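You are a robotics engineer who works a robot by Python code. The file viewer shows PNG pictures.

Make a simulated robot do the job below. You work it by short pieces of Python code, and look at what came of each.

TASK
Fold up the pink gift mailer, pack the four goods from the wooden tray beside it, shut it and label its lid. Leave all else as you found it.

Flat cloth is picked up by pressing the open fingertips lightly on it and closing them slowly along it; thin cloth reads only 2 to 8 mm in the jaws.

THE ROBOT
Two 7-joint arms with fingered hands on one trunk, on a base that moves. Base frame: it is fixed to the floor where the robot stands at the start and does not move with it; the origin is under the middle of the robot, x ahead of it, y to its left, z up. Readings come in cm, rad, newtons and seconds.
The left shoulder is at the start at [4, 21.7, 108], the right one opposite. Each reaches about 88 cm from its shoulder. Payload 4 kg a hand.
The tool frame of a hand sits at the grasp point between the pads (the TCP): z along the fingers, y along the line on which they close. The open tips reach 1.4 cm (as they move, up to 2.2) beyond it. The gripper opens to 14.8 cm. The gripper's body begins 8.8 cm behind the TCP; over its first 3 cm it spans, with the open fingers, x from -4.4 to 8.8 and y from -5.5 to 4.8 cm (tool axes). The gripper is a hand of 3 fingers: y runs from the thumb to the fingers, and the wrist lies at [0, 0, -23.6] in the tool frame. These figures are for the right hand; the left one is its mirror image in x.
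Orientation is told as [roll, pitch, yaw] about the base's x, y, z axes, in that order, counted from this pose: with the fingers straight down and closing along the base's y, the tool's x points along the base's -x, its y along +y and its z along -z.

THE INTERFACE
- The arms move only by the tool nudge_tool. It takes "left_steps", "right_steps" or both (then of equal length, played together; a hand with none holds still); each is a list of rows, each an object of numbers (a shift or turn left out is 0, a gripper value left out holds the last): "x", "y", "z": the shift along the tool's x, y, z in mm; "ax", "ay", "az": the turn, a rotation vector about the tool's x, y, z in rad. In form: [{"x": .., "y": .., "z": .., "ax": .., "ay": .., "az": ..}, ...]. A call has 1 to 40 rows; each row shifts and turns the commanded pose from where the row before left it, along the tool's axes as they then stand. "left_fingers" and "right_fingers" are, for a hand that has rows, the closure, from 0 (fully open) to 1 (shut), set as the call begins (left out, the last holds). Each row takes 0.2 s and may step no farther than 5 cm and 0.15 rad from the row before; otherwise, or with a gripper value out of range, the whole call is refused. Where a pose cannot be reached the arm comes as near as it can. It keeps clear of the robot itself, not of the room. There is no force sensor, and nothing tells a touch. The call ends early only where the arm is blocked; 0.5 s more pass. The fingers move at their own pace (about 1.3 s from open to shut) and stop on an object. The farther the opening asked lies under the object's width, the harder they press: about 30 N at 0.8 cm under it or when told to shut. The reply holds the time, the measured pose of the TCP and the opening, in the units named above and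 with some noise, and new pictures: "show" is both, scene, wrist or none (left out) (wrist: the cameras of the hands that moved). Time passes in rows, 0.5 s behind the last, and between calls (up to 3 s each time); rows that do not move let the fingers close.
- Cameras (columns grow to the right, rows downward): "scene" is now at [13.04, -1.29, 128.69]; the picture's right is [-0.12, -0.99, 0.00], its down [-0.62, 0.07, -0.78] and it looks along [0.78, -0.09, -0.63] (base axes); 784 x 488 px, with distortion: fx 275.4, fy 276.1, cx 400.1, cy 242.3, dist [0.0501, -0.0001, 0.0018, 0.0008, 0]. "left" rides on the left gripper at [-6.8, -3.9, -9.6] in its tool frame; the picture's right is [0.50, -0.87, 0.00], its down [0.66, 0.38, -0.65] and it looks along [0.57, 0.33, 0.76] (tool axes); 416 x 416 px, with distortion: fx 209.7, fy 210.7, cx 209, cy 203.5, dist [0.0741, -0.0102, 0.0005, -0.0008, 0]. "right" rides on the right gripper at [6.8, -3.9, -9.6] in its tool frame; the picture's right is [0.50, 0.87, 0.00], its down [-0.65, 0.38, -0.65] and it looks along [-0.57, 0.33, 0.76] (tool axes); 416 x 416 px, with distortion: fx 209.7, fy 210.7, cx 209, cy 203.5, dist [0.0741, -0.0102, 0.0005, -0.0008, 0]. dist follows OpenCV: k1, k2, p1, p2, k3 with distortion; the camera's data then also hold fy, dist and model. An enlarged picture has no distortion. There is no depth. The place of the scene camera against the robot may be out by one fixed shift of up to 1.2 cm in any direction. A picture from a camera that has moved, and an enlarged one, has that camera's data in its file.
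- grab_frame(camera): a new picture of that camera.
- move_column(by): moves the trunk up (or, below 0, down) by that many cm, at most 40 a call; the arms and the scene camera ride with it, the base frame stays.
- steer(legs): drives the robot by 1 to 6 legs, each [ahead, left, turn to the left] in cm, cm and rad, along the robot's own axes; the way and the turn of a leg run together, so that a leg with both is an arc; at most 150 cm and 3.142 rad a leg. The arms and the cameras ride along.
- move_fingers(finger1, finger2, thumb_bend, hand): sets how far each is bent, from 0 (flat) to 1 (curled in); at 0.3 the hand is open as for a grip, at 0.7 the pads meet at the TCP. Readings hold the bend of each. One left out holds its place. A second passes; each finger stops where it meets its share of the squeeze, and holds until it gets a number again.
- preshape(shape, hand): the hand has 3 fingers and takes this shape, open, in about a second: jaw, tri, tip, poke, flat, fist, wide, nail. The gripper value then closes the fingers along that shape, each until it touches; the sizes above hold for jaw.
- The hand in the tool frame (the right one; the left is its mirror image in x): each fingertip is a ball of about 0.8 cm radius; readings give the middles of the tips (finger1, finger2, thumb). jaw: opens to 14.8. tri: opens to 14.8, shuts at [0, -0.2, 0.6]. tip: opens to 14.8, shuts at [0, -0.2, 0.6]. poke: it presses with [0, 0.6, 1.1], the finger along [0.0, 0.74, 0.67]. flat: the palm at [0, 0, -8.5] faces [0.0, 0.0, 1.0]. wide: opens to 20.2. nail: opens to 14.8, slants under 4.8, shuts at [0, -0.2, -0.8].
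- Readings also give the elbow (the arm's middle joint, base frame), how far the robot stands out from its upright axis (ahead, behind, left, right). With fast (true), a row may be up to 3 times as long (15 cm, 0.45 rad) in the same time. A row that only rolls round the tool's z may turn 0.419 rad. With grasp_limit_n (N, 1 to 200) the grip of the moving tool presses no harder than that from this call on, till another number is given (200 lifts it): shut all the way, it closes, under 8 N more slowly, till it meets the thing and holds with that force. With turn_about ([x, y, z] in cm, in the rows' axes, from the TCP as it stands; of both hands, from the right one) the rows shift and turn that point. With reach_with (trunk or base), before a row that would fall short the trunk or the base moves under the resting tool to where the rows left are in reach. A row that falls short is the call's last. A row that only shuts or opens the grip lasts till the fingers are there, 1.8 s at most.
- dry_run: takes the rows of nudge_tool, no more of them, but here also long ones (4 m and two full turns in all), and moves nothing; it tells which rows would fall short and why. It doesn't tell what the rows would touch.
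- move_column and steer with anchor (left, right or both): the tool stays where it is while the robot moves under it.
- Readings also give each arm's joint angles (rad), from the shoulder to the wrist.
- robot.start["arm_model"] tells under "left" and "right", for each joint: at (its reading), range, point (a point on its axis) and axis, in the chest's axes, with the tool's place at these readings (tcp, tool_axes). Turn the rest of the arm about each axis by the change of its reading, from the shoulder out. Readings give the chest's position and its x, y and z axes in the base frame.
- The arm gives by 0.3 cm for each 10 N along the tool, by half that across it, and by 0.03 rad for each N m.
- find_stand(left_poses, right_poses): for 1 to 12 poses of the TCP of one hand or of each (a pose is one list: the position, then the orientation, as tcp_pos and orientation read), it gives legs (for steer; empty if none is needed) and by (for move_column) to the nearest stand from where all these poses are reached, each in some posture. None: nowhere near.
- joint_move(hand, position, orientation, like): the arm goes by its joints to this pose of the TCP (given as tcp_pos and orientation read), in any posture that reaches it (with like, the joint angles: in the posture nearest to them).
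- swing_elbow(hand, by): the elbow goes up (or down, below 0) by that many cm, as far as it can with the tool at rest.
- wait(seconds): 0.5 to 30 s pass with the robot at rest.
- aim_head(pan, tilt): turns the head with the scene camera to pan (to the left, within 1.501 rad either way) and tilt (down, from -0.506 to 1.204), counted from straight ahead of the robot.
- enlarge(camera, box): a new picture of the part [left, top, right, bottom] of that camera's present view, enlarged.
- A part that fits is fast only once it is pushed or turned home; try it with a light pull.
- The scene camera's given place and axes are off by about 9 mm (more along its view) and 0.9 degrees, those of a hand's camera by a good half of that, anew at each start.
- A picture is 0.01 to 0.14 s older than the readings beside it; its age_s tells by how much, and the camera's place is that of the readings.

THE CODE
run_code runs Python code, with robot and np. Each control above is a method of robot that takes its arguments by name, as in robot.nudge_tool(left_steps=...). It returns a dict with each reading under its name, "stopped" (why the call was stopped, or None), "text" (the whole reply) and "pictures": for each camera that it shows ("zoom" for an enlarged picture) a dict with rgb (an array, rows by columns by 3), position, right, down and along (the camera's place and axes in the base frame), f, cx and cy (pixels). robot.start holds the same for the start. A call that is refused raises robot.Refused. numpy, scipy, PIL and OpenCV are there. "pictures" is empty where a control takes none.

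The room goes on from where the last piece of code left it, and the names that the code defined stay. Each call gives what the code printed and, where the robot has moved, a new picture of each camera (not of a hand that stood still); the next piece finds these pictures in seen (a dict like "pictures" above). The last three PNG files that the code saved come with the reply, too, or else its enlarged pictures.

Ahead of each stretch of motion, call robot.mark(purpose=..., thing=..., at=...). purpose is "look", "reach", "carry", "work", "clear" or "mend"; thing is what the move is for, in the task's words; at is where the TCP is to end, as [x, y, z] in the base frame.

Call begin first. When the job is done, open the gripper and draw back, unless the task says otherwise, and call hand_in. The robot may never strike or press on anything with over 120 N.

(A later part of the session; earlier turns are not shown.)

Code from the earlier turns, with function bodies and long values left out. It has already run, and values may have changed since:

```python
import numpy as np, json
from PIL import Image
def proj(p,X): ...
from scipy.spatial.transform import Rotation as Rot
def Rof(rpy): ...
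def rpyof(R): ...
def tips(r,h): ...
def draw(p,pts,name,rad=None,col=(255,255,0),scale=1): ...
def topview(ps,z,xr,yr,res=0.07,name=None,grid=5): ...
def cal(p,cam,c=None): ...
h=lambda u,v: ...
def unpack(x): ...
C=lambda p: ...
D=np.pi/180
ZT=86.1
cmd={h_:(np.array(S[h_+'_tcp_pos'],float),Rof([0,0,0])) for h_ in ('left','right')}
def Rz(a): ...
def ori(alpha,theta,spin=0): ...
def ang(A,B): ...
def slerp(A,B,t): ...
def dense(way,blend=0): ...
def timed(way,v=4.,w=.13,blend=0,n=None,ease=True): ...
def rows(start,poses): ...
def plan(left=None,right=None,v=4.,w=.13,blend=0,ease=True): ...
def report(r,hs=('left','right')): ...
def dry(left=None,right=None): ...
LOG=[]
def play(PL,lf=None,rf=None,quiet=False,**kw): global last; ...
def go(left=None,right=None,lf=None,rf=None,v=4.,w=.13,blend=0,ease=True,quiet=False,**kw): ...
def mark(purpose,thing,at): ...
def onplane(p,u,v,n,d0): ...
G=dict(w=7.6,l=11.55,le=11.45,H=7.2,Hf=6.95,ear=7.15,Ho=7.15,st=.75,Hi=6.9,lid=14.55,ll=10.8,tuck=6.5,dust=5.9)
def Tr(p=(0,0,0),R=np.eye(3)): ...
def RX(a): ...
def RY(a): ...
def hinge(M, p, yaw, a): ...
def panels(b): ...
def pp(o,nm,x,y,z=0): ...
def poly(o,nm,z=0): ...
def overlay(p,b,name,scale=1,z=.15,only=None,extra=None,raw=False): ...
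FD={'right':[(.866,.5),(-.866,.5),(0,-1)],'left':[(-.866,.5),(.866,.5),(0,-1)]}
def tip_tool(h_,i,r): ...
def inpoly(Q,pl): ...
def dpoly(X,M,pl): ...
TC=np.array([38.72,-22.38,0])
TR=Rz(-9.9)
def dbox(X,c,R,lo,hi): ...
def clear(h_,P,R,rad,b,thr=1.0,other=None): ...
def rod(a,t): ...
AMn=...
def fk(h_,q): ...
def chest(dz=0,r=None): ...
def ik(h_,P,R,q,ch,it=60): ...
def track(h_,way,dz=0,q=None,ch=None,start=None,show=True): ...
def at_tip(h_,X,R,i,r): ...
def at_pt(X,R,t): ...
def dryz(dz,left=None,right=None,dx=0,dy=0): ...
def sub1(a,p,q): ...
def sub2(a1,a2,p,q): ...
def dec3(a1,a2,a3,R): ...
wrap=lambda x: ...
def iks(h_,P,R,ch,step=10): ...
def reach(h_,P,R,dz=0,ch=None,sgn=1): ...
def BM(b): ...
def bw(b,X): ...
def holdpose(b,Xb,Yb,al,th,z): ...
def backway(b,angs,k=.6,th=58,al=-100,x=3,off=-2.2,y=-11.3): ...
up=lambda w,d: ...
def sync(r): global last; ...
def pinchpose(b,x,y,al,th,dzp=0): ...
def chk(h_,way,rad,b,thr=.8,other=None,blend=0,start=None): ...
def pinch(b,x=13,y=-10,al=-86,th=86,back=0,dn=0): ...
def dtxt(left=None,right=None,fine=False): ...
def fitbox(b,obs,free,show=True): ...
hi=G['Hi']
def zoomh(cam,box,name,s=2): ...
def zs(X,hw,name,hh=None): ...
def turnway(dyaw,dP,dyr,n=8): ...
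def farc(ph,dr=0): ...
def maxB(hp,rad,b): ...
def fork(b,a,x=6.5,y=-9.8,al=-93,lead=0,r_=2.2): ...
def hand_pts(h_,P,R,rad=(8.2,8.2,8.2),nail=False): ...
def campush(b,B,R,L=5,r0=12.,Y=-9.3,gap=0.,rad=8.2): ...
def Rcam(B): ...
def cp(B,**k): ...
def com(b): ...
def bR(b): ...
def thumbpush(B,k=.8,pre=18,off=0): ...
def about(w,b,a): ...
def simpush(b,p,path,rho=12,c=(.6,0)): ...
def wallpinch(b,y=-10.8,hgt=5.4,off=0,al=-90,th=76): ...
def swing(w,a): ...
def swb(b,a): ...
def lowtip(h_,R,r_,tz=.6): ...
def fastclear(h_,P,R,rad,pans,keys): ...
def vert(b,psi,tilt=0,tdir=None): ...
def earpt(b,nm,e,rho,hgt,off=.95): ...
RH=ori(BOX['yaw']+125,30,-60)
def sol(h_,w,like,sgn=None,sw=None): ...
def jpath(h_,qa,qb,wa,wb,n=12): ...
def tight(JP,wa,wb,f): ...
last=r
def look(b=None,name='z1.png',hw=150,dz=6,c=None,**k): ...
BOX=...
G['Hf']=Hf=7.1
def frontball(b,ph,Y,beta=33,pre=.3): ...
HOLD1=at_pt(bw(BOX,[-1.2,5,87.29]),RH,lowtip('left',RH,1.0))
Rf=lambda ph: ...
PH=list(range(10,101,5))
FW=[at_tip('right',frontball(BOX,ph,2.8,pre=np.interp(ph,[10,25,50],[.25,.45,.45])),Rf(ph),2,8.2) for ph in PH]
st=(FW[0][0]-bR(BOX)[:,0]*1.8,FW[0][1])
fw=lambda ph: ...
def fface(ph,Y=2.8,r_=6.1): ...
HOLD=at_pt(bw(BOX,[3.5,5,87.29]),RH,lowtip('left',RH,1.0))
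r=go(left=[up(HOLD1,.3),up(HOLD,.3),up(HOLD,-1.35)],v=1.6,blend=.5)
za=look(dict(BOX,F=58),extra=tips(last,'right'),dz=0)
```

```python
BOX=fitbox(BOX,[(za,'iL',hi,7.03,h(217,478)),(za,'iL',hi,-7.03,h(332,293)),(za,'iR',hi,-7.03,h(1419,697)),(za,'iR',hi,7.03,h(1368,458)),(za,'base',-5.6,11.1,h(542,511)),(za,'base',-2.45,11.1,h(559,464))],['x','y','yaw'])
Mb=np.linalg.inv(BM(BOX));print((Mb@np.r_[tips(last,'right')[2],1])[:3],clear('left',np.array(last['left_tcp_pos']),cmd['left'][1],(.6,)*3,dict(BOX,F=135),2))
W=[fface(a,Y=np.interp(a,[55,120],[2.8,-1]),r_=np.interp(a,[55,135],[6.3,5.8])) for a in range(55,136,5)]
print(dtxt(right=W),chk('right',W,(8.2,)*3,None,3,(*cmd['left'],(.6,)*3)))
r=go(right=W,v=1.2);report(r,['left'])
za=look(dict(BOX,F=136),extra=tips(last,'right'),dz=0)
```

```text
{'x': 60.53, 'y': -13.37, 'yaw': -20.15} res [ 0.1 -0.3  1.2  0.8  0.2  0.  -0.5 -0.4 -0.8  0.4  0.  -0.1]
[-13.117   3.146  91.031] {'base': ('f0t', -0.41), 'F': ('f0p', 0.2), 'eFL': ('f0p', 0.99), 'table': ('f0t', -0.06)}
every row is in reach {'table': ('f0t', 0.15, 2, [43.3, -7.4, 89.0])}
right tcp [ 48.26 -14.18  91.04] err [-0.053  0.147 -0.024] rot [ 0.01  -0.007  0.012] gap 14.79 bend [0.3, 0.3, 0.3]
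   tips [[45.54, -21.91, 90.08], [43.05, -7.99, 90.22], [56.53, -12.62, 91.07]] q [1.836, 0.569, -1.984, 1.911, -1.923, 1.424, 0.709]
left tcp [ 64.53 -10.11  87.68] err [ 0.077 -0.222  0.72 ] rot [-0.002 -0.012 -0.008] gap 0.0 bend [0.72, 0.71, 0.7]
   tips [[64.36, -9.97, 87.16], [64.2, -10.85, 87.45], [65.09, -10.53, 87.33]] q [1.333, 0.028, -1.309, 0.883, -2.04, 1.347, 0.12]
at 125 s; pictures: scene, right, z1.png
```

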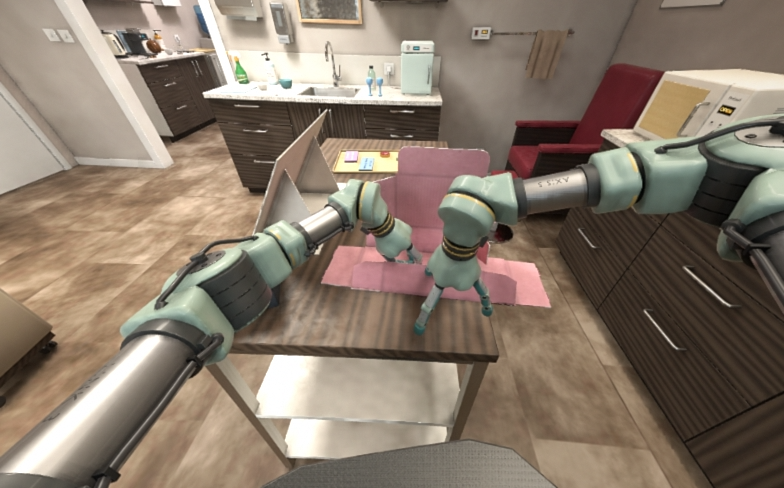

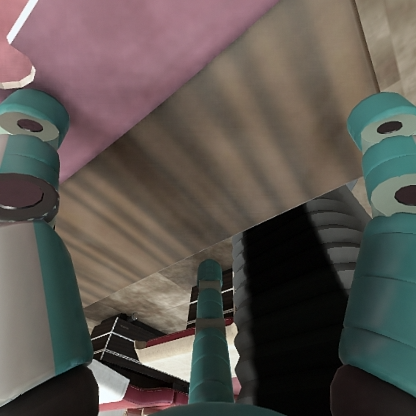

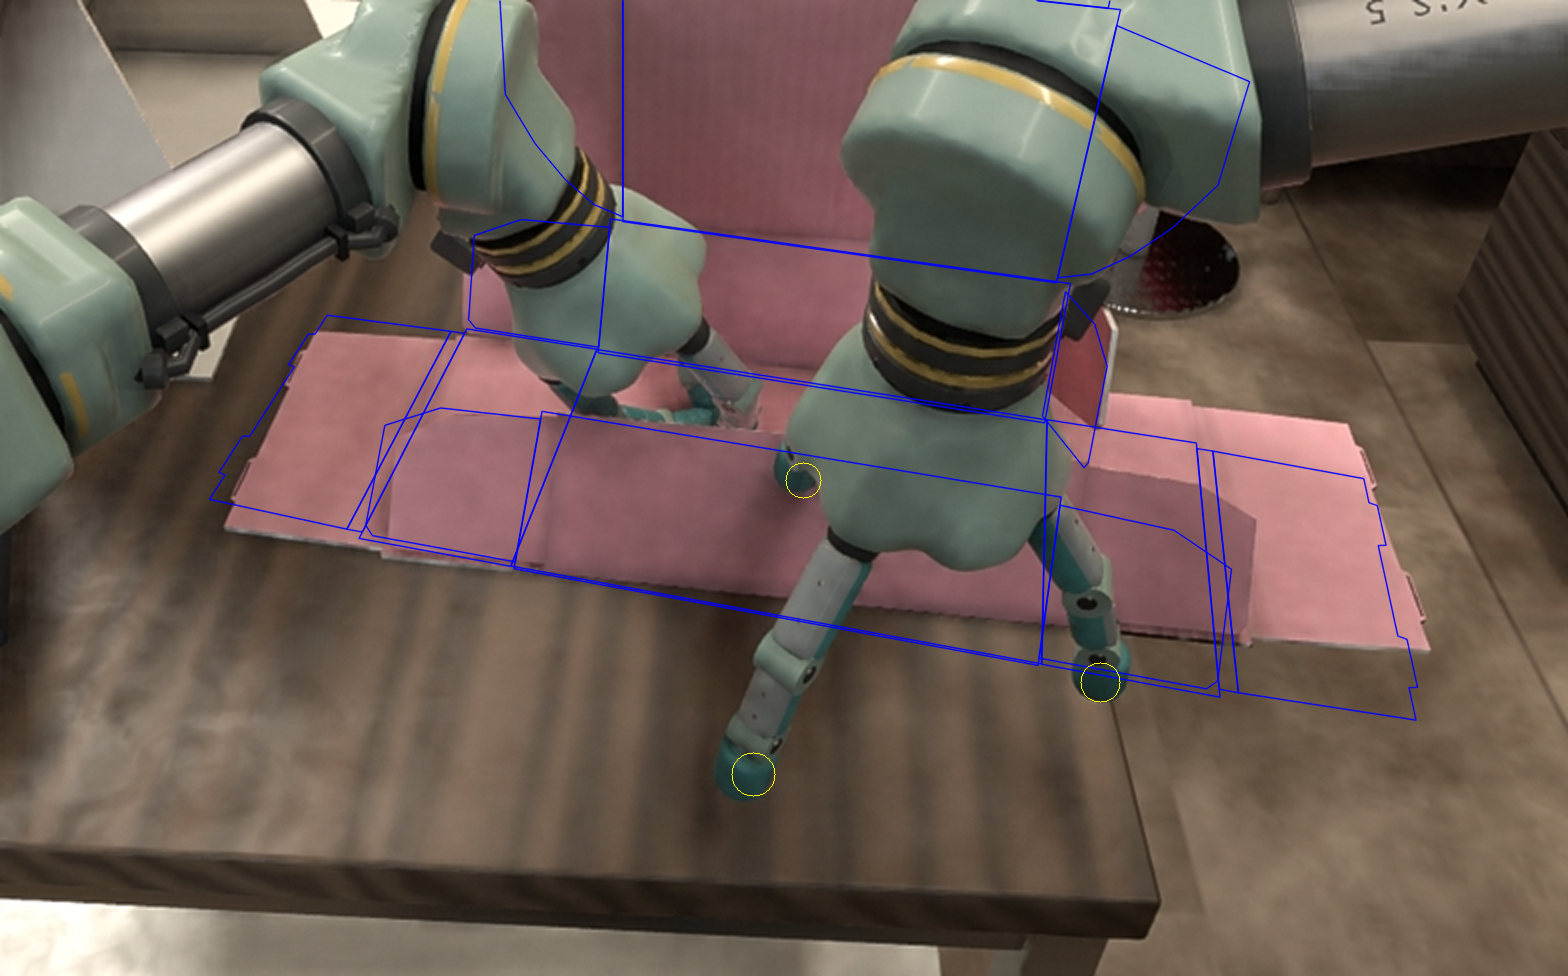

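```python
b7=fitbox(dict(BOX,F=125,yaw=-13),[(za,'iL',hi,7.03,h(225,527)),(za,'iL',hi,-7.03,h(314,333)),(za,'iR',hi,-7.03,h(1429,650)),(za,'iR',hi,7.03,h(1347,424)),(za,'eFR',7.15,-5.3,h(1256,520),-.15),(za,'eFR',4.7,-6.5,h(1201,485),-.15),(za,'eFL',4.7,6.5,h(455,409),-.15),(za,'eFL',7.15,5.3,h(400,430),-.15),(za,'eBR',7.15,5.3,h(1106,320)),(za,'eBR',6.75,.3,h(1101,426))],['x','y','yaw','F','B','eBR'])
overlay(za,b7,'z1.png',2,extra=tips(last,'right'))
Mb=np.linalg.inv(BM(b7));print((Mb@np.r_[tips(last,'right')[2],1])[:3],(Mb@np.r_[tips(last,'left')[0],1])[:3],clear('left',np.array(last['left_tcp_pos']),cmd['left'][1],(.6,)*3,b7,2),(np.array([b7['x'],b7['y'],0])-TC)@TR)
overlay(cal(robot.grab_frame(camera='left')['pictures']['left'],'left'),b7,'z2.png',2,only=['F','eBR'])
```

```text
{'x': 61.54, 'y': -14.44, 'yaw': -14.49, 'F': 129.32, 'B': 63.95, 'eBR': 77.02} res [ 0.8 -1.7  2.3 -1.5  0.3 -0.7  0.5 -0.3 -0.7 -0.3 -1.6  0.3 -0.2  2.8 -0.7  3.1  3.2  0.6 -3.4 -1.2]
[-5.309  0.504 91.074] [ 1.616  5.025 87.16 ] {'base': ('f0t', -0.39), 'F': ('f0p', 0.59), 'eFL': ('f0p', 0.96), 'table': ('f0t', -0.04)} [21.116 11.75   0.   ]
at 125 s; pictures: z1.png, z2.png
```

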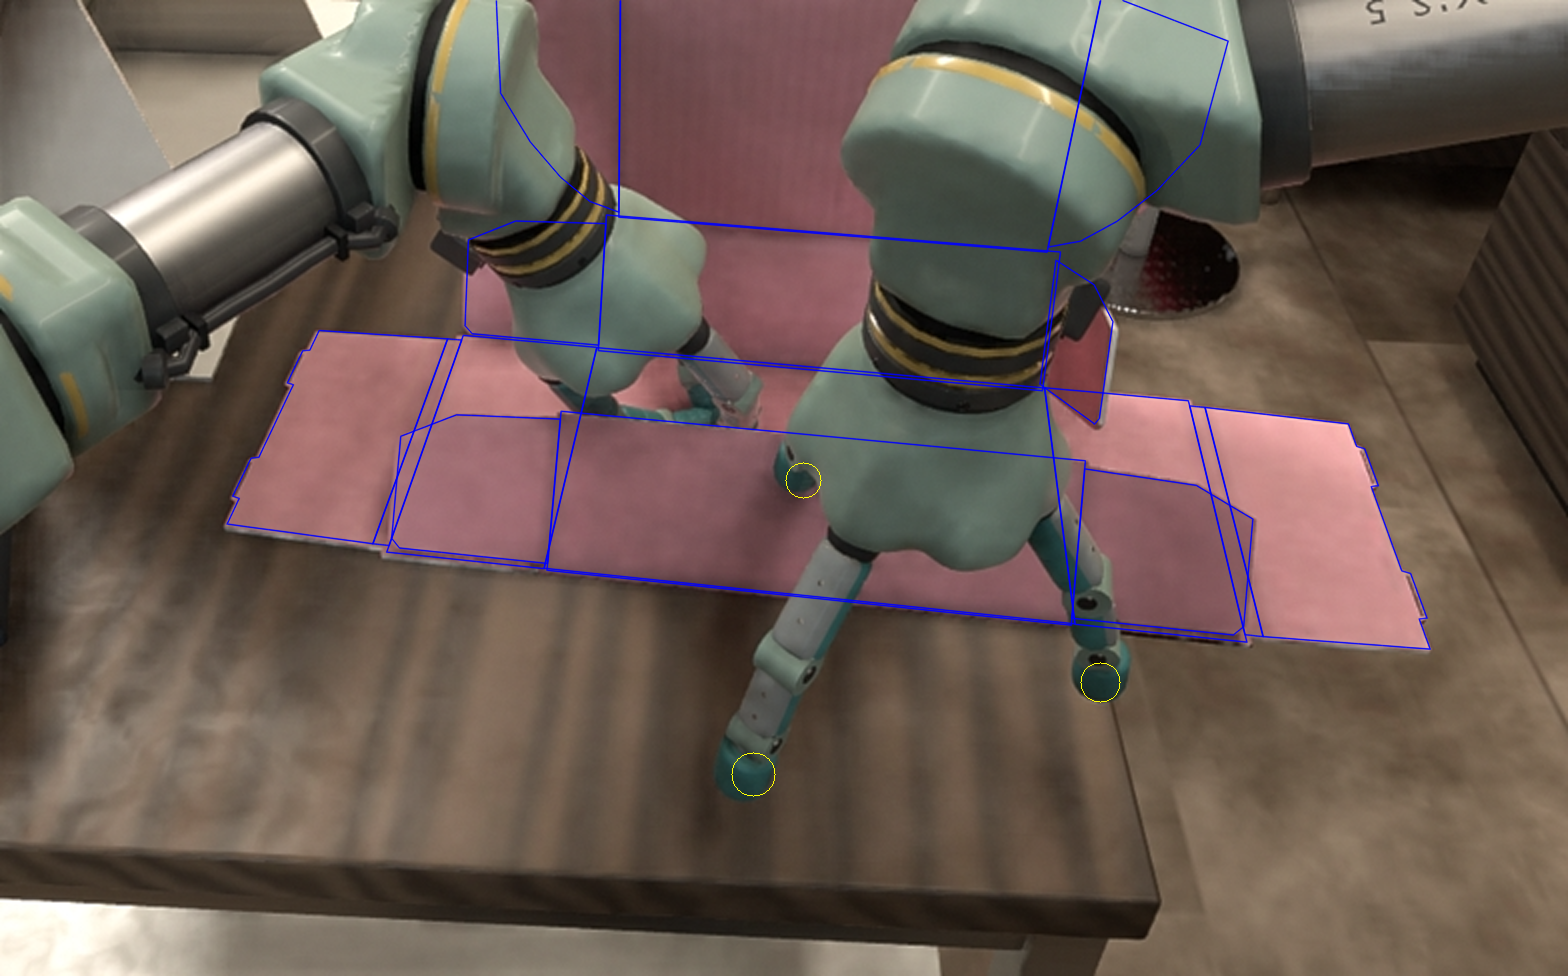

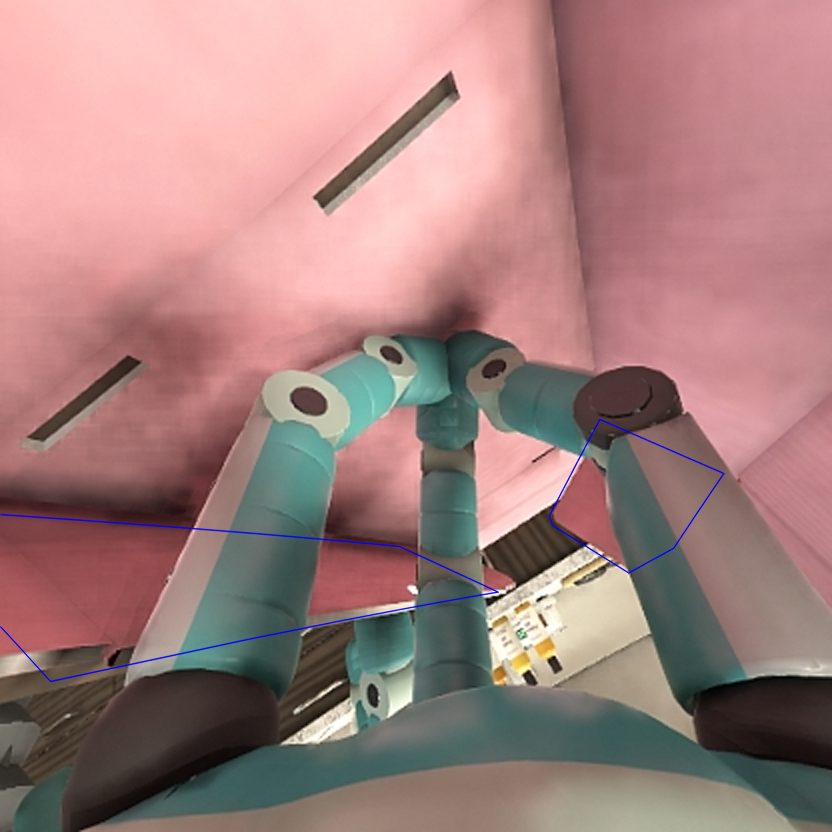

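```python
BOX=dict(b7,F=68)
def earway(b,nm,wall,spec,h_='right',rho=5.1,hgt=3.2,tilt=3,tdir=-120,zr=(89.3,90.4)):
    W=[];Ss=[]
    for e,wq,psi,off,*tl in spec:
        bb=dict(b,**{wall:wq,nm:e});X=earpt(bb,nm,e,rho,hgt,off);X[2]=np.clip(X[2],*zr)
        W.append(at_tip(h_,X,vert(b,psi,*(tl or (tilt,tdir))),2,8.2));Ss.append(bb)
    return W,Ss
EW,ES=earway(BOX,'eFR','F',((0,66,45,2.6,8,180),(5,76,50,1,8,180),(20,82,58,.9,6,180),(45,82,72,.9,3,-150),(70,76,86,.9,0,0),(90,71,96,.85,0,0),(110,67,104,.85,0,0),(130,64,110,.85,0,0),(150,62,114,.85,0,0)))
for w,b in zip(EW,ES): print(b['eFR'],clear('right',*w,(8.2,)*3,b,1.5,(*cmd['left'],(.6,)*3)),reach('right',*w)[:60])
Rf=lambda ph:vert(BOX,np.interp(ph,[60,135],[45,35]),np.interp(ph,[60,135],[9,4]),190)
rel=[fface(110,Y=-2),fface(85,Y=-6),fface(62,Y=-10,r_=5.2),EW[0]]
print(dtxt(right=rel+EW),chk('right',rel,(8.2,)*3,None,2))
mark('reach','pink gift mailer front right ear',EW[0][0])
r=go(right=rel,v=2.4,blend=1.5)
za=look(BOX,extra=tips(last,'right'),dz=0)
```

```text
0 {'eFR': ('f2m', 0.74)} d=34 sw [70, 150] best 80 mg 0.25 q [1.08, 1.13, -1.09, 2.27
5 {'eFR': ('f2m', -0.04)} d=37 sw [70, 150] best 90 mg 0.36 q [1.42, 1.16, -1.5, 2.16,
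20 {'eFR': ('f2t', -0.05)} d=40 sw [70, 150] best 90 mg 0.49 q [1.46, 1.13, -1.52, 2.02
45 {'eFR': ('f2t', -0.05)} d=45 sw [-60, 150] best 100 mg 0.69 q [1.73, 1.04, -1.87, 1.
70 {'eFR': ('f2t', -0.04)} d=49 sw [-60, 140] best 100 mg 0.72 q [1.72, 0.93, -1.84, 1.
90 {'eFR': ('f2t', -0.1)} d=51 sw [-60, 140] best 100 mg 0.74 q [1.7, 0.87, -1.83, 1.5
110 {'eFR': ('f2t', -0.21)} d=52 sw [-60, 130] best 100 mg 0.75 q [1.69, 0.81, -1.81, 1.
130 {'eFR': ('f2t', -0.31)} d=52 sw [-60, 130] best 100 mg 0.76 q [1.68, 0.77, -1.81, 1.
150 {'eFR': ('f2t', -0.21)} d=51 sw [70, 130] best 100 mg 0.76 q [1.68, 0.75, -1.8, 1.51
every row is in reach {}
right tcp [ 39.41 -31.57  88.78] err [ 0.096  0.204 -0.307] rot [ 0.004 -0.007  0.002] gap 14.68 bend [0.3, 0.3, 0.31]
   tips [[39.52, -39.82, 88.47], [32.5, -27.62, 87.1], [46.54, -27.41, 89.12]] q [1.93, 1.119, -2.155, 2.286, -2.203, 1.478, 0.215]
at 128 s; pictures: scene, right, z1.png
```

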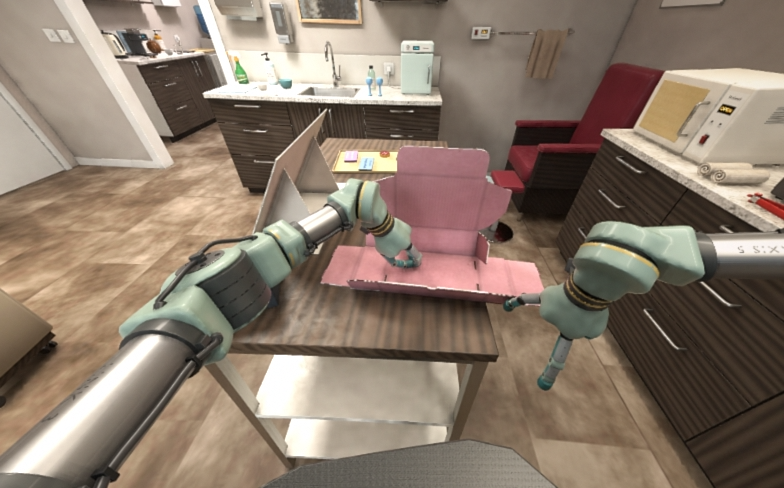

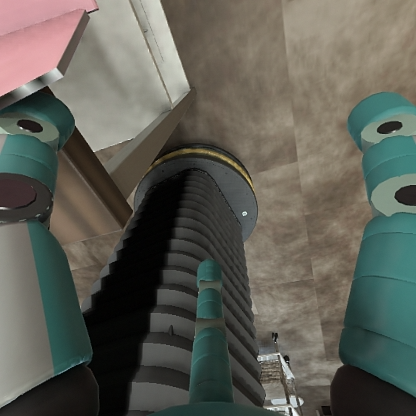

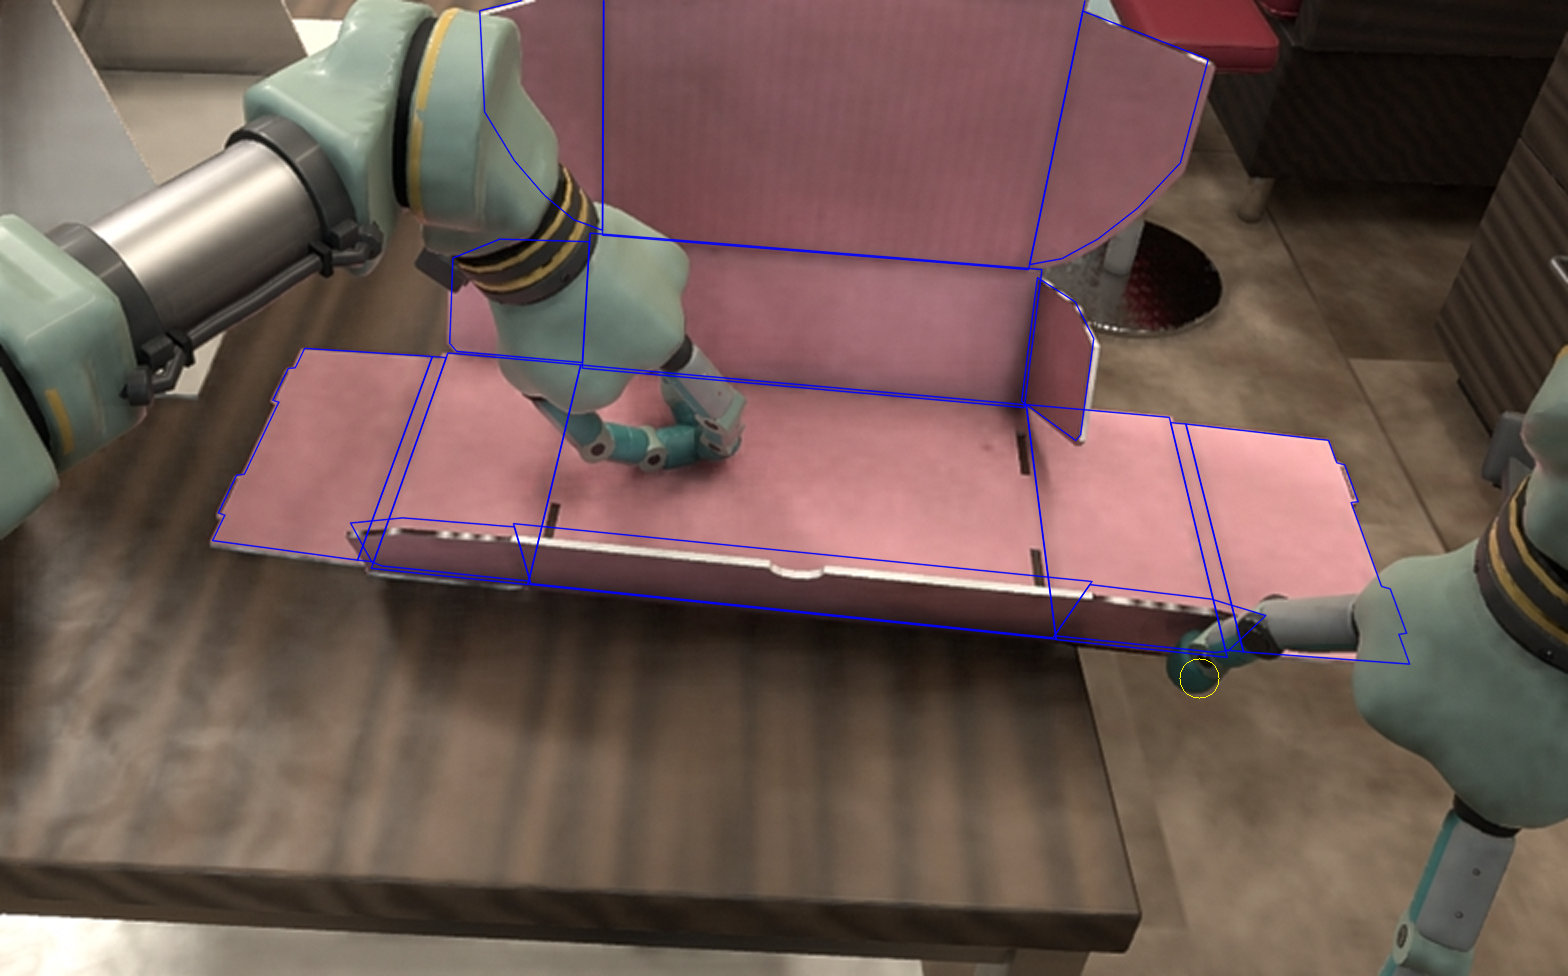

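```python
import inspect
print(BOX); print(G)
mark('work','pink gift mailer: front-right ear',EW[-1][0])
r=go(right=EW[1:],v=1.3,w=.1,blend=.8)
p=look(dict(BOX,F=62,eFR=150),'z1.png',150)
```

```text
{'x': 61.54158863454117, 'y': -14.435531370633681, 'z': 86.3, 'yaw': -14.49007967379348, 'F': 68, 'B': 63.95183393902896, 'L': 23.133696103942796, 'T': 0, 'eFL': 0, 'eFR': 0, 'eBL': 0, 'eBR': 77.02402389648513, 'oL': 0, 'oR': 0, 'iL': 0, 'iR': 0, 'dL': 0, 'dR': 0}
{'w': 7.68, 'l': 11.55, 'le': 11.45, 'H': 7.2, 'Hf': 7.1, 'ear': 7.15, 'Ho': 7.15, 'st': 0.75, 'Hi': 6.9, 'lid': 14.55, 'll': 10.8, 'tuck': 6.5, 'dust': 5.9}
right tcp [ 54.85 -28.02  90.9 ] err [-0.099  0.152 -0.1  ] rot [ 0.008 -0.003  0.003] gap 14.79 bend [0.3, 0.3, 0.3]
   tips [[62.56, -30.91, 90.33], [48.6, -33.19, 90.27], [53.51, -19.89, 90.41]] q [1.873, 0.705, -2.122, 1.534, -1.735, 1.457, -1.438]
at 132 s; pictures: scene, right, z1.png
```

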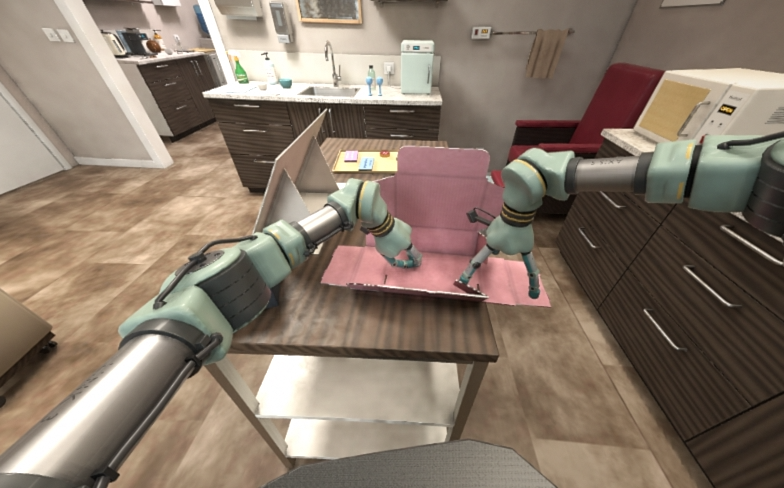

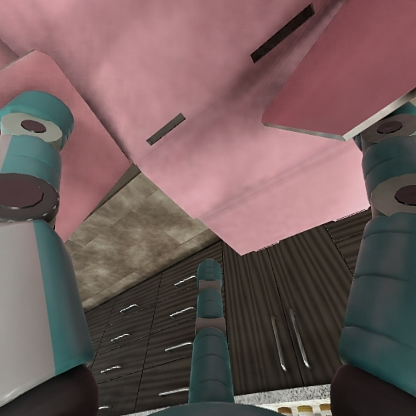

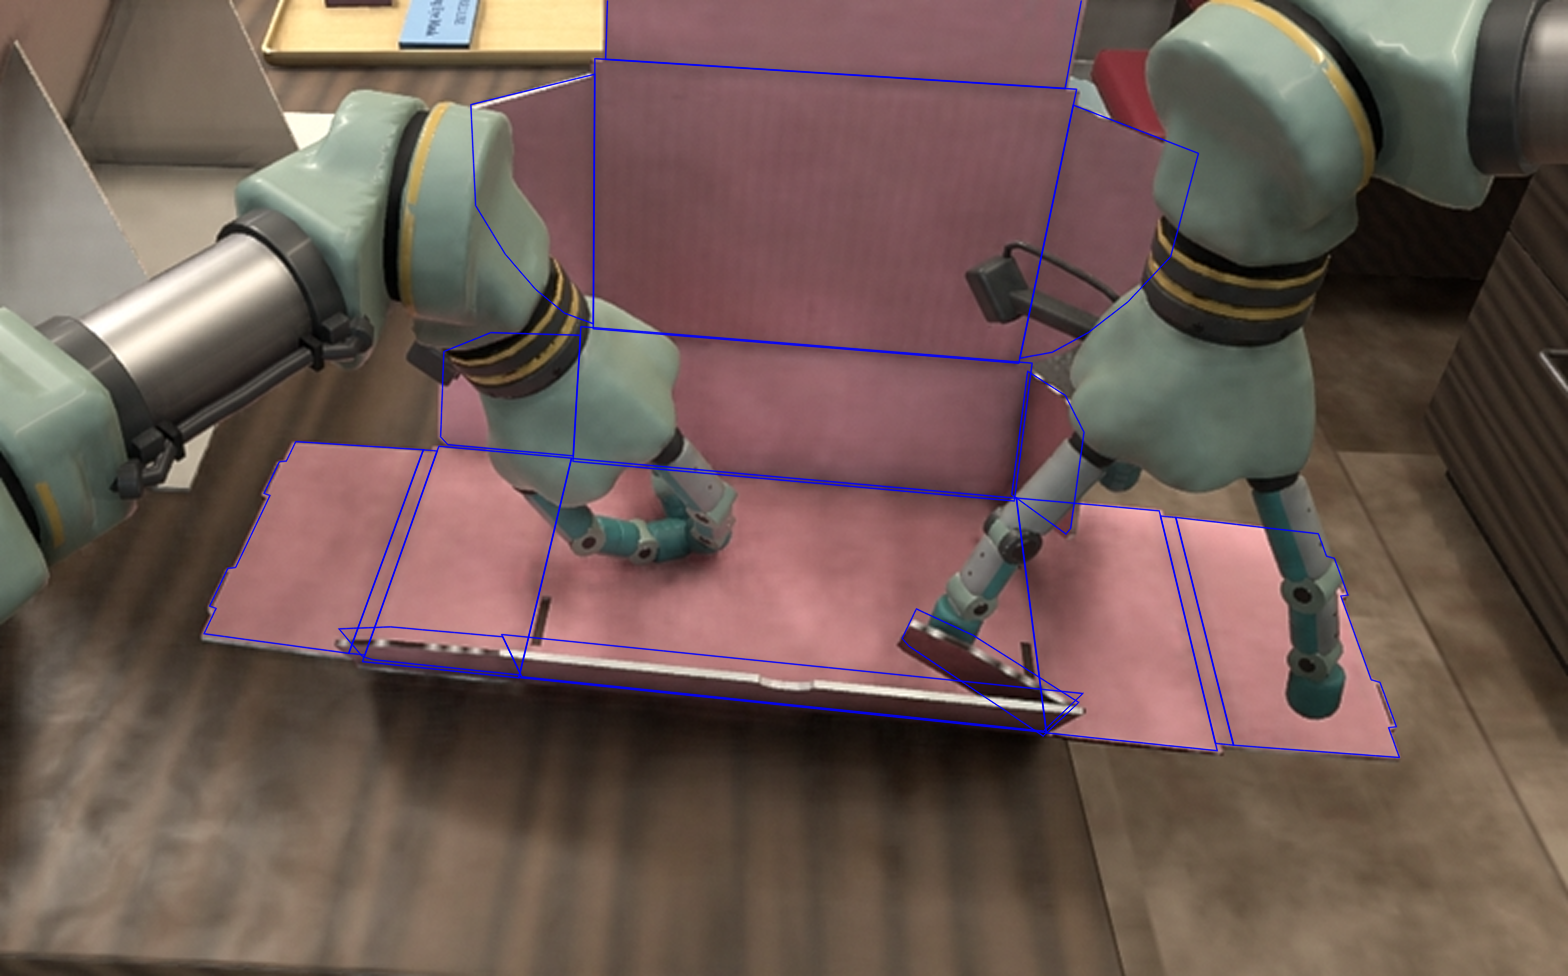

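```python
S=set()
for r in LOG:
    for k in ('left','right'):
        if k+'_bend' in r:
            for i in range(3):
                t=np.array(r[k+'_fingertips'][i]);d=np.array(FD[k][i])
                S.add((r[k+'_shape'],round(r[k+'_bend'][i],2),round(float(t[:2]@d),1),round(float(t[2]),1)))
print(sorted(S))
print(FD)
print([k for k in robot.start.keys()])
print(AMn['right'][5])
zoomh('right',[0,0,416,416],'z2.png')
```

```text
[('jaw', 0.29, 8.1, 0.7), ('jaw', 0.29, 8.2, 0.6), ('jaw', 0.29, 8.3, 0.6), ('jaw', 0.3, 8.0, 0.8), ('jaw', 0.3, 8.1, 0.6), ('jaw', 0.3, 8.2, 0.5), ('jaw', 0.3, 8.2, 0.6), ('jaw', 0.3, 8.2, 0.7), ('jaw', 0.3, 8.3, 0.6), ('jaw', 0.3, 8.4, 0.6), ('jaw', 0.3, 8.5, 0.6), ('jaw', 0.31, 8.2, 0.6), ('jaw', 0.52, 4.1, 0.6), ('jaw', 0.52, 4.1, 0.7), ('jaw', 0.55, 3.5, 0.5), ('jaw', 0.56, 3.4, 0.6), ('jaw', 0.56, 3.4, 0.7), ('jaw', 0.56, 3.6, 0.6), ('jaw', 0.58, 2.9, 0.6), ('jaw', 0.58, 3.0, 0.6), ('jaw', 0.58, 3.1, 0.6), ('jaw', 0.59, 2.7, 0.6), ('jaw', 0.59, 2.8, 0.5), ('jaw', 0.59, 2.8, 0.6), ('jaw', 0.59, 2.8, 0.7), ('jaw', 0.6, 2.6, 0.6), ('jaw', 0.6, 2.7, 0.7), ('jaw', 0.62, 2.2, 0.6), ('jaw', 0.63, 2.1, 0.5), ('jaw', 0.63, 2.1, 0.6), ('jaw', 0.63, 2.3, 0.6), ('jaw', 0.68, 0.9, 0.3), ('jaw', 0.69, 0.8, 0.6), ('jaw', 0.69, 1.1, 0.5), ('jaw', 0.69, 1.1, 0.6), ('jaw', 0.7, 0.5, 0.6), ('jaw', 0.7, 0.8, 0.5), ('jaw', 0.71, 0.5, 0.5), ('jaw', 0.71, 0.6, 0.4), ('jaw', 0.71, 0.6, 0.6), ('jaw', 0.71, 0.7, 0.4), ('jaw', 0.71, 0.7, 0.5), ('jaw', 0.72, 0.3, 0.4), ('jaw', 0.72, 0.4, 0.3), ('jaw', 0.72, 0.4, 0.4), ('jaw', 0.72, 0.5, 0.4), ('jaw', 0.72, 0.6, 0.4), ('nail', 0.45, 3.6, -0.4), ('nail', 0.46, 3.6, -0.4), ('nail', 0.47, 3.6, -0.4), ('nail', 0.53, 2.6, -0.8), ('nail', 0.56, 3.6, -0.4), ('nail', 0.56, 3.7, -0.3), ('nail', 0.57, 3.5, -0.5), ('nail',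 0.57, 3.5, -0.4), ('nail', 0.57, 3.6, -0.5), ('nail', 0.57, 3.6, -0.4), ('nail', 0.57, 3.6, -0.3), ('nail', 0.57, 3.6, -0.2), ('nail', 0.57, 3.7, -0.4), ('nail', 0.57, 3.7, -0.3), ('nail', 0.57, 3.7, -0.2), ('nail', 0.58, 3.4, -0.4), ('nail', 0.58, 3.5, -0.4), ('nail', 0.64, 2.6, -0.8), ('nail', 0.65, 2.5, -1.0), ('nail', 0.65, 2.5, -0.8), ('nail', 0.65, 2.6, -0.8), ('nail', 0.65, 2.6, -0.7)]
{'right': [(0.866, 0.5), (-0.866, 0.5), (0, -1)], 'left': [(-0.866, 0.5), (0.866, 0.5), (0, -1)]}
['stopped', 'text', 'clock', 'left_tcp_pos', 'left_orientation', 'left_finger_gap', 'left_shape', 'left_bend', 'left_fingertips', 'left_joint angles', 'left_elbow', 'right_tcp_pos', 'right_orientation', 'right_finger_gap', 'right_shape', 'right_bend', 'right_fingertips', 'right_joint angles', 'right_elbow', 'trunk travel left (down, up)', 'robot x, y, heading', 'stands out', 'chest position', 'chest axes', 'head pan, tilt', 'pictures', 'arm_model']
[[-1.152  2.967]
 [-0.401  2.566]
 [-2.566  2.566]
 [ 0.035  2.513]
 [-2.862  2.862]
 [-2.862  2.862]
 [-3.002  3.002]]
at 132 s; pictures: z2.png
```

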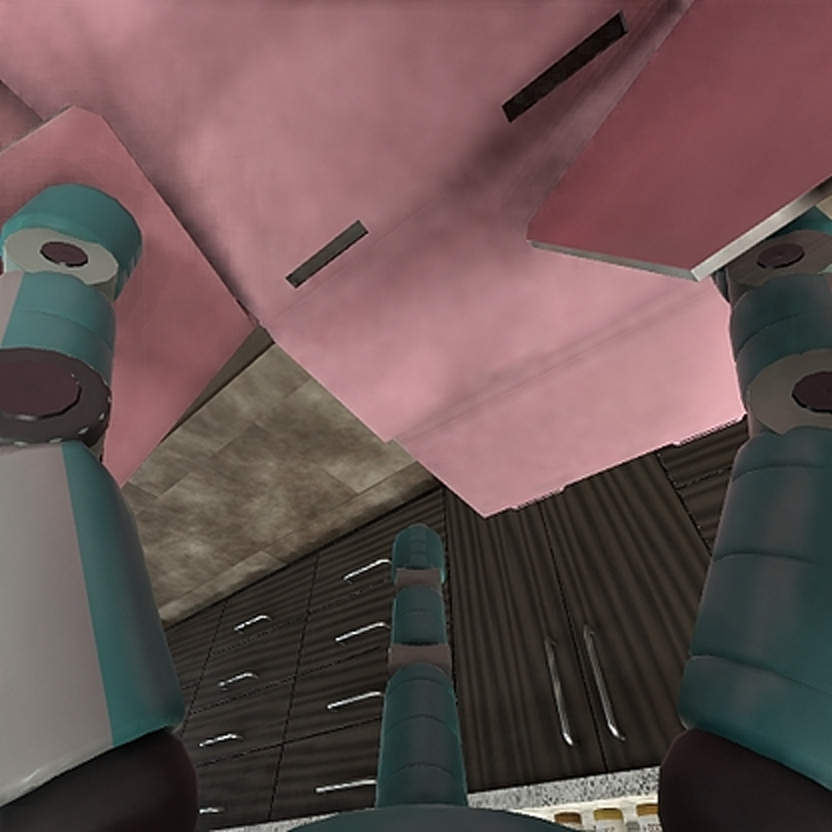

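```python
from scipy.optimize import brentq
def clo(r): return 1-(2*r-1.6)/14.8
def rollpose(b,o,phi,s,r,lean,Xt,h_='right',side='R',gap=0.,trel=None):
    """thumb on the inner wall's outer face, two fingers on the outer wall"""
    bb=dict(b,**{'o'+side:o,'i'+side:phi});O=panels(bb);M=O['o'+side][0];A=M[:3,:3]
    ex=bR(b)[:,0];sy=np.sign(A[:,1]@ex)
    T=pp(O,'i'+side,s,sy*Xt,-.95)
    upv,nin=A[:,0],A[:,2]
    def Rf(t):
        z=-(np.cos(t*D)*upv-np.sin(t*D)*nin);y=-(np.cos(t*D)*nin+np.sin(t*D)*upv)
        R=np.stack([np.cross(y,z),y,z],1)
        ax=np.cross(upv,-ex)
        return Rot.from_rotvec(ax*lean*D).as_matrix()@R
    def f(t):
        P,R=at_tip(h_,T,Rf(t),2,r);return (P+R@tip_tool(h_,0,r)-M[:3,3])@nin+.95+gap
    t=trel if trel is not None else brentq(f,0,100)
    w=at_tip(h_,T,Rf(t),2,r)
    hs=[(w[0]+w[1]@tip_tool(h_,i,r)-M[:3,3])@upv for i in (0,1)]
    return w,bb,t,np.round(hs,1),T
def tob(b,X): return np.round(bR(b).T@(np.array(X)-[b['x'],b['y'],b['z']]),2)
b=dict(BOX,F=61,eFR=76)
DX=np.array([9.,0,0])
for o,phi in ((55,78),(70,85),(90,90)):
    w,bb,t,hs,T=rollpose(b,o,phi,4.6,5.0,26,-1.5)
    print(o,phi,'t',round(t),hs,tob(b,T),'wrist dir',np.round(-bR(b).T@w[1][:,2],2),reach('right',w[0]-DX,w[1]))
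    print('   ',clear('right',*w,(5,5,5),bb,1.0,(*cmd['left'],(.8,.8,.8))))
w,bb,t,hs,T=rollpose(b,90,90,4.6,5.0,26,-1.5)
print(clear('right',*w,(5,5,5),dict(bb,B=82,L=36,F=85),2.0))
R55=rollpose(b,55,78,4.6,5.0,26,-1.5)[0][1]
for Tb in ((-1.5,-30,-2.8),(-1.5,-24,-2.8),(-1.5,-22,5)):
    w=at_tip('right',bw(b,[Tb[0],Tb[1],86.3+Tb[2]]),R55,2,5.0)
    print(Tb,reach('right',w[0]-DX,w[1]),clear('right',*w,(5,5,5),b,1.5))
p=robot.grab_frame(camera='left')['pictures']['left'];Image.fromarray(p['rgb']).resize((832,832),Image.BICUBIC).save('z2.png')
```

```text
55 78 t 40 [7.2 3.4] [ -1.5  -13.16  10.62] wrist dir [-0.33 -0.92  0.19] d=45 sw [-10, 170] best 20 mg 0.71 q [0.17, 0.45, 0.45, 1.8, -2.04, 1.75, -1.88]
    {'eFR': ('f1t', 0.66), 'oR': ('f1t', 0.0), 'sR': ('f0t', 0.0), 'iR': ('f2t', -0.0)}
70 85 t 37 [6.9 3.1] [-1.5  -9.94 10.22] wrist dir [-0.35 -0.82  0.46] d=41 sw [10, 170] best 30 mg 0.52 q [0.22, 0.6, 0.25, 1.99, -2.24, 1.72, -1.63]
    {'eFR': ('f1t', -0.16), 'oR': ('f1t', -0.0), 'sR': ('f0t', 0.05), 'iR': ('f2t', 0.0)}
90 90 t 36 [6.6 2.8] [-1.5  -6.42  8.63] wrist dir [-0.36 -0.59  0.73] d=37 sw [30, 150] best 50 mg 0.38 q [0.47, 0.86, -0.22, 2.13, -2.45, 1.69, -1.28]
    {'eFR': ('f1t', -0.75), 'eBR': ('f0d', -0.94), 'oR': ('f1t', 0.0), 'sR': ('f0t', 0.16), 'iR': ('f2t', 0.0)}
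{'base': ('f1t', 1.99), 'eFR': ('f1t', -0.89), 'eBR': ('f0t', -0.88), 'oR': ('f1t', 0.0), 'sR': ('f0t', 0.16), 'iR': ('f2t', 0.0), 'lid': ('cam', 1.49), 'tuck': ('cam', 1.97), 'dR': ('cam', 0.03)}
(-1.5, -30, -2.8) d=60 sw [10, 160] best 50 mg 0.30 q [0.12, 0.78, 0.24, 0.96, -1.62, 1.84, -2.7] {}
(-1.5, -24, -2.8) d=57 sw [0, 150] best 50 mg 0.50 q [0.05, 0.72, 0.21, 1.2, -1.54, 1.62, -2.5] {'iR': ('f2m', 0.32)}
(-1.5, -22, 5) d=52 sw [0, 120] best 50 mg 0.82 q [-0.01, 0.77, 0.27, 1.49, -1.5, 1.49, -2.18] {'iR': ('f0d', -0.88)}
at 132 s; pictures: z2.png
```

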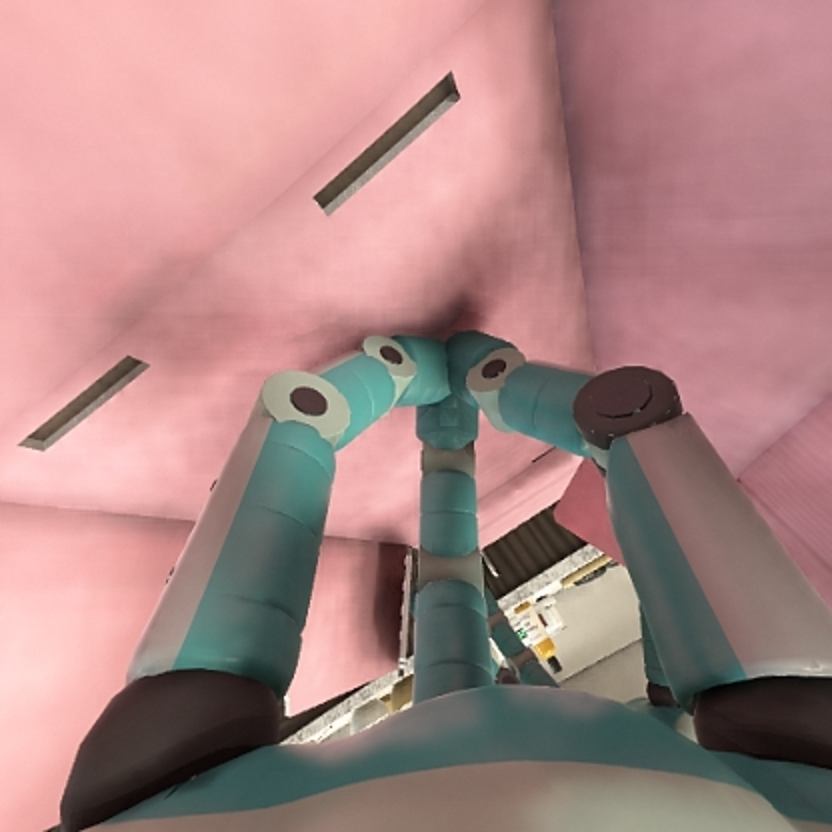

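```python
_clear0=clear
EA=np.array([71.9,14.6,0]);ER=Rz(-10.2)
def clear(h_,P,R,rad,b,thr=1.0,other=None):
    out=_clear0(h_,P,R,rad,b,thr,other)
    n,X,r=hand_pts(h_,np.array(P,float),R,rad)
    d=np.minimum(dbox(X,EA,ER,(0,0,ZT),(41,28,ZT+6)),dbox(X,EA,ER,(0,2,ZT),(41,28,113)))-r;i=d.argmin()
    if d[i]<max(thr,2.5): out['easel']=(n[i],round(float(d[i]),2))
    return out
def wdir(b,w,i,az,h_):
    """wrist direction w (box axes); finger i points toward box direction az (3-vector), as near as it can"""
    w=np.array(w,float);w/=np.linalg.norm(w);z=-w;a=np.array(az,float);a=a-z*(a@z);a/=np.linalg.norm(a);c=np.cross(z,a)
    dx,dy=FD[h_][i]
    x=dx*a-dy*c;y=dy*a+dx*c
    R=bR(b)@np.stack([x,y,z],1);U,_,V=np.linalg.svd(R);return U@V
for dx in (6,9):
    DX=np.array([dx,0,0.]);print('DX',dx)
    for phi,r_,s in ((90,5.4,4.6),(130,4.,4.6),(160,2.6,4.6)):
        try:
            w,bb,t,hs,T=rollpose(b,90,phi,s,r_,22,-1.5)
        except Exception as e:
            w,bb,t,hs,T=rollpose(b,90,phi,s,r_,22,-1.5,trel=0)
        print(phi,'t',round(t),hs,tob(b,T),reach('right',w[0]-DX,w[1]),clear('right',*w,(r_,)*3,dict(bb,B=85,L=25,F=85,eFR=90,eBR=90),.5))
    for wv in ((-.3,.57,.77),(-.45,.55,.7),(-.45,.7,.55)):
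        R=wdir(b,wv,1,(1,0,0),'left')
        for B_,L_ in ((64,23),(82,37)):
            bb=dict(b,B=B_,L=L_,oR=90,iR=90);O=panels(bb);X=pp(O,'dL',4.5,-9.8,-.95)
            w=at_tip('left',X,R,1,3.5)
            print(wv,tob(b,X),reach('left',w[0]-DX,w[1]),clear('left',*w,(3.5,)*3,bb,.5))
print(panels(b)['dL'][1])
```

```text
DX 6
90 t 41 [5.4 1.9] [-1.5  -6.42  8.63] d=42 sw [0, 140] best 50 mg 0.59 q [0.54, 0.84, -0.28, 1.93, -2.28, 1.6, -1.37] {'eFR': ('f1t', 0.1), 'eBR': ('f0t', 0.1), 'oR': ('f1t', -0.0), 'iR': ('f2t', 0.0), 'dR': ('cam', 0.23)}
130 t 16 [5.  2.4] [-1.5  -6.74  5.24] d=39 sw [30, 140] best 90 mg 0.44 q [1.44, 1.02, -1.54, 2.08, -2.36, 1.38, -0.64] {'eFR': ('f1t', 0.1), 'eBR': ('f0t', 0.1), 'oR': ('f0t', -0.0), 'iR': ('f2t', -0.0)}
160 t 0 [4.1 2.4] [-1.5  -8.35  3.28] d=39 sw [50, 130] best 110 mg 0.44 q [1.84, 0.79, -2.07, 2.07, -2.37, 1.43, -0.35] {'eFR': ('f1t', -0.15), 'eBR': ('f0t', -0.11), 'oR': ('f0t', -0.25), 'sR': ('f0m', 0.32), 'iR': ('f2t', -0.0)}
(-0.3, 0.57, 0.77) [12.3  15.3  16.21] d=61 sw [-40, 140] best 90 mg 0.62 q [1.64, 0.22, -1.56, 0.86, -1.42, 1.31, 2.11] {'dL': ('f1m', -0.23)}
(-0.3, 0.57, 0.77) [ 4.76 15.3  16.16] d=54 sw [0, 140] best 60 mg 0.64 q [1.34, 0.37, -1.0, 1.38, -2.09, 1.63, 2.37] {'dL': ('f1t', 0.0)}
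(-0.45, 0.55, 0.7) [12.3  15.3  16.21] d=57 sw [-30, 140] best 60 mg 0.65 q [1.36, 0.27, -1.03, 1.15, -2.07, 1.39, 2.35] {'dL': ('f1m', -0.56)}
(-0.45, 0.55, 0.7) [ 4.76 15.3  16.16] d=50 sw [-10, 140] best 50 mg 0.51 q [1.18, 0.37, -0.81, 1.58, -2.34, 1.62, 2.49] {'dL': ('f1t', 0.0)}
(-0.45, 0.7, 0.55) [12.3  15.3  16.21] d=58 sw [-40, 140] best 100 mg 0.78 q [1.64, 0.38, -1.76, 1.12, -0.91, 0.78, 2.2] {'dL': ('f1m', -0.5), 'easel': ('wrist', -0.82)}
(-0.45, 0.7, 0.55) [ 4.76 15.3  16.16] d=50 sw [-30, 140] best 110 mg 0.58 q [1.8, 0.54, -1.98, 1.55, -0.79, 0.47, 2.38] {'dL': ('f1t', 0.0)}
DX 9
90 t 41 [5.4 1.9] [-1.5  -6.42  8.63] d=40 sw [20, 160] best 50 mg 0.48 q [0.44, 0.86, -0.2, 2.04, -2.29, 1.63, -1.34] {'eFR': ('f1t', 0.1), 'eBR': ('f0t', 0.1), 'oR': ('f1t', -0.0), 'iR': ('f2t', 0.0), 'dR': ('cam', 0.23)}
130 t 16 [5.  2.4] [-1.5  -6.74  5.24] d=36 sw [30, 140] best 80 mg 0.32 q [1.16, 1.04, -1.18, 2.19, -2.5, 1.61, -0.74] {'eFR': ('f1t', 0.1), 'eBR': ('f0t', 0.1), 'oR': ('f0t', -0.0), 'iR': ('f2t', -0.0)}
160 t 0 [4.1 2.4] [-1.5  -8.35  3.28] d=36 sw [80, 130] best 100 mg 0.33 q [1.67, 0.87, -1.84, 2.19, -2.53, 1.66, -0.43] {'eFR': ('f1t', -0.15), 'eBR': ('f0t', -0.11), 'oR': ('f0t', -0.25), 'sR': ('f0m', 0.32), 'iR': ('f2t', -0.0)}
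(-0.3, 0.57, 0.77) [12.3  15.3  16.21] d=58 sw [-30, 140] best 90 mg 0.71 q [1.64, 0.32, -1.56, 1.1, -1.47, 1.23, 2.29] {'dL': ('f1m', -0.23)}
(-0.3, 0.57, 0.77) [ 4.76 15.3  16.16] d=51 sw [30, 140] best 50 mg 0.56 q [1.22, 0.35, -0.81, 1.54, -2.3, 1.81, 2.38] {'dL': ('f1t', 0.0)}
(-0.45, 0.55, 0.7) [12.3  15.3  16.21] d=55 sw [-20, 140] best 50 mg 0.56 q [1.24, 0.27, -0.84, 1.33, -2.3, 1.56, 2.39] {'dL': ('f1m', -0.56)}
(-0.45, 0.55, 0.7) [ 4.76 15.3  16.16] d=47 sw [0, 140] best 50 mg 0.43 q [1.14, 0.4, -0.8, 1.72, -2.38, 1.65, 2.57] {'dL': ('f1t', 0.0)}
(-0.45, 0.7, 0.55) [12.3  15.3  16.21] d=55 sw [-30, 140] best 40 mg 0.66 q [1.12, 0.26, -0.66, 1.31, -2.2, 1.5, 2.34] {'dL': ('f1m', -0.5), 'easel': ('wrist', -0.82)}
(-0.45, 0.7, 0.55) [ 4.76 15.3  16.16] d=47 sw [-20, 140] best 40 mg 0.47 q [0.98, 0.37, -0.61, 1.7, -2.28, 1.57, 2.53] {'dL': ('f1t', 0.0)}
[(0, -0.3), (1.5, -0.8), (3, -2.1), (4.5, -4), (5.9, -6.6), (5.9, -11.9), (0, -13.8)]
at 132 s; pictures: none, as the robot has not moved
```

```python
RR=5.4;DX=np.array([6.,0,0])
def bp(b,X): return bw(b,[X[0],X[1],b['z']+X[2]])
R55=rollpose(b,55,78,4.6,RR,22,-1.5)[0][1]
R0=cmd['right'][1]
print(tob(b,tips(last,'right')[2]),ang(R0,R55))
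W=[at_tip('right',bp(b,(-3.8,-9.5,7.5)),slerp(R0,R55,.05),2,RR),
   at_tip('right',bp(b,(-4,-14,10.5)),slerp(R0,R55,.25),2,RR),
   at_tip('right',bp(b,(-6,-27,6.5)),slerp(R0,R55,.8),2,RR),
   at_tip('right',bp(b,(-7,-30.5,1)),R55,2,RR),
   at_tip('right',bp(b,(-1.5,-28.7,-3))-DX,R55,2,RR)]
print(chk('right',W,(RR,)*3,dict(b,eFR=150),1.0,blend=2))
print(chk('right',W[2:],(RR,)*3,b,1.5,blend=2,start=W[1]))
print(dtxt(right=W,fine=True))
for w in W: print(reach('right',*w))
```

```text
[  1.45 -21.7    4.  ] 1.4789775518787596
{'iR': ('f1t', 0.83, 15, [51.6, -38.2, 91.3])}
{'iR': ('f1t', 0.8, 8, [51.4, -38.6, 91.0])}
every row is in reach
d=52 sw [-60, 130] best 90 mg 0.76 q [1.61, 0.77, -1.58, 1.46, -2.1, 1.85, -1.62]
d=51 sw [50, 150] best 90 mg 0.97 q [1.63, 1.01, -1.6, 1.53, -1.77, 1.57, -1.63]
d=56 sw [10, 130] best 60 mg 0.72 q [0.32, 1.0, -0.09, 1.23, -1.54, 1.66, -2.28]
d=61 sw [10, 160] best 50 mg 0.29 q [0.32, 0.81, 0.06, 0.82, -1.59, 1.93, -2.71]
d=63 sw [20, 170] best 160 mg 0.15 q [1.0, 0.93, -2.36, 0.61, 0.21, 1.95, 2.85]
at 132 s; pictures: scene
```

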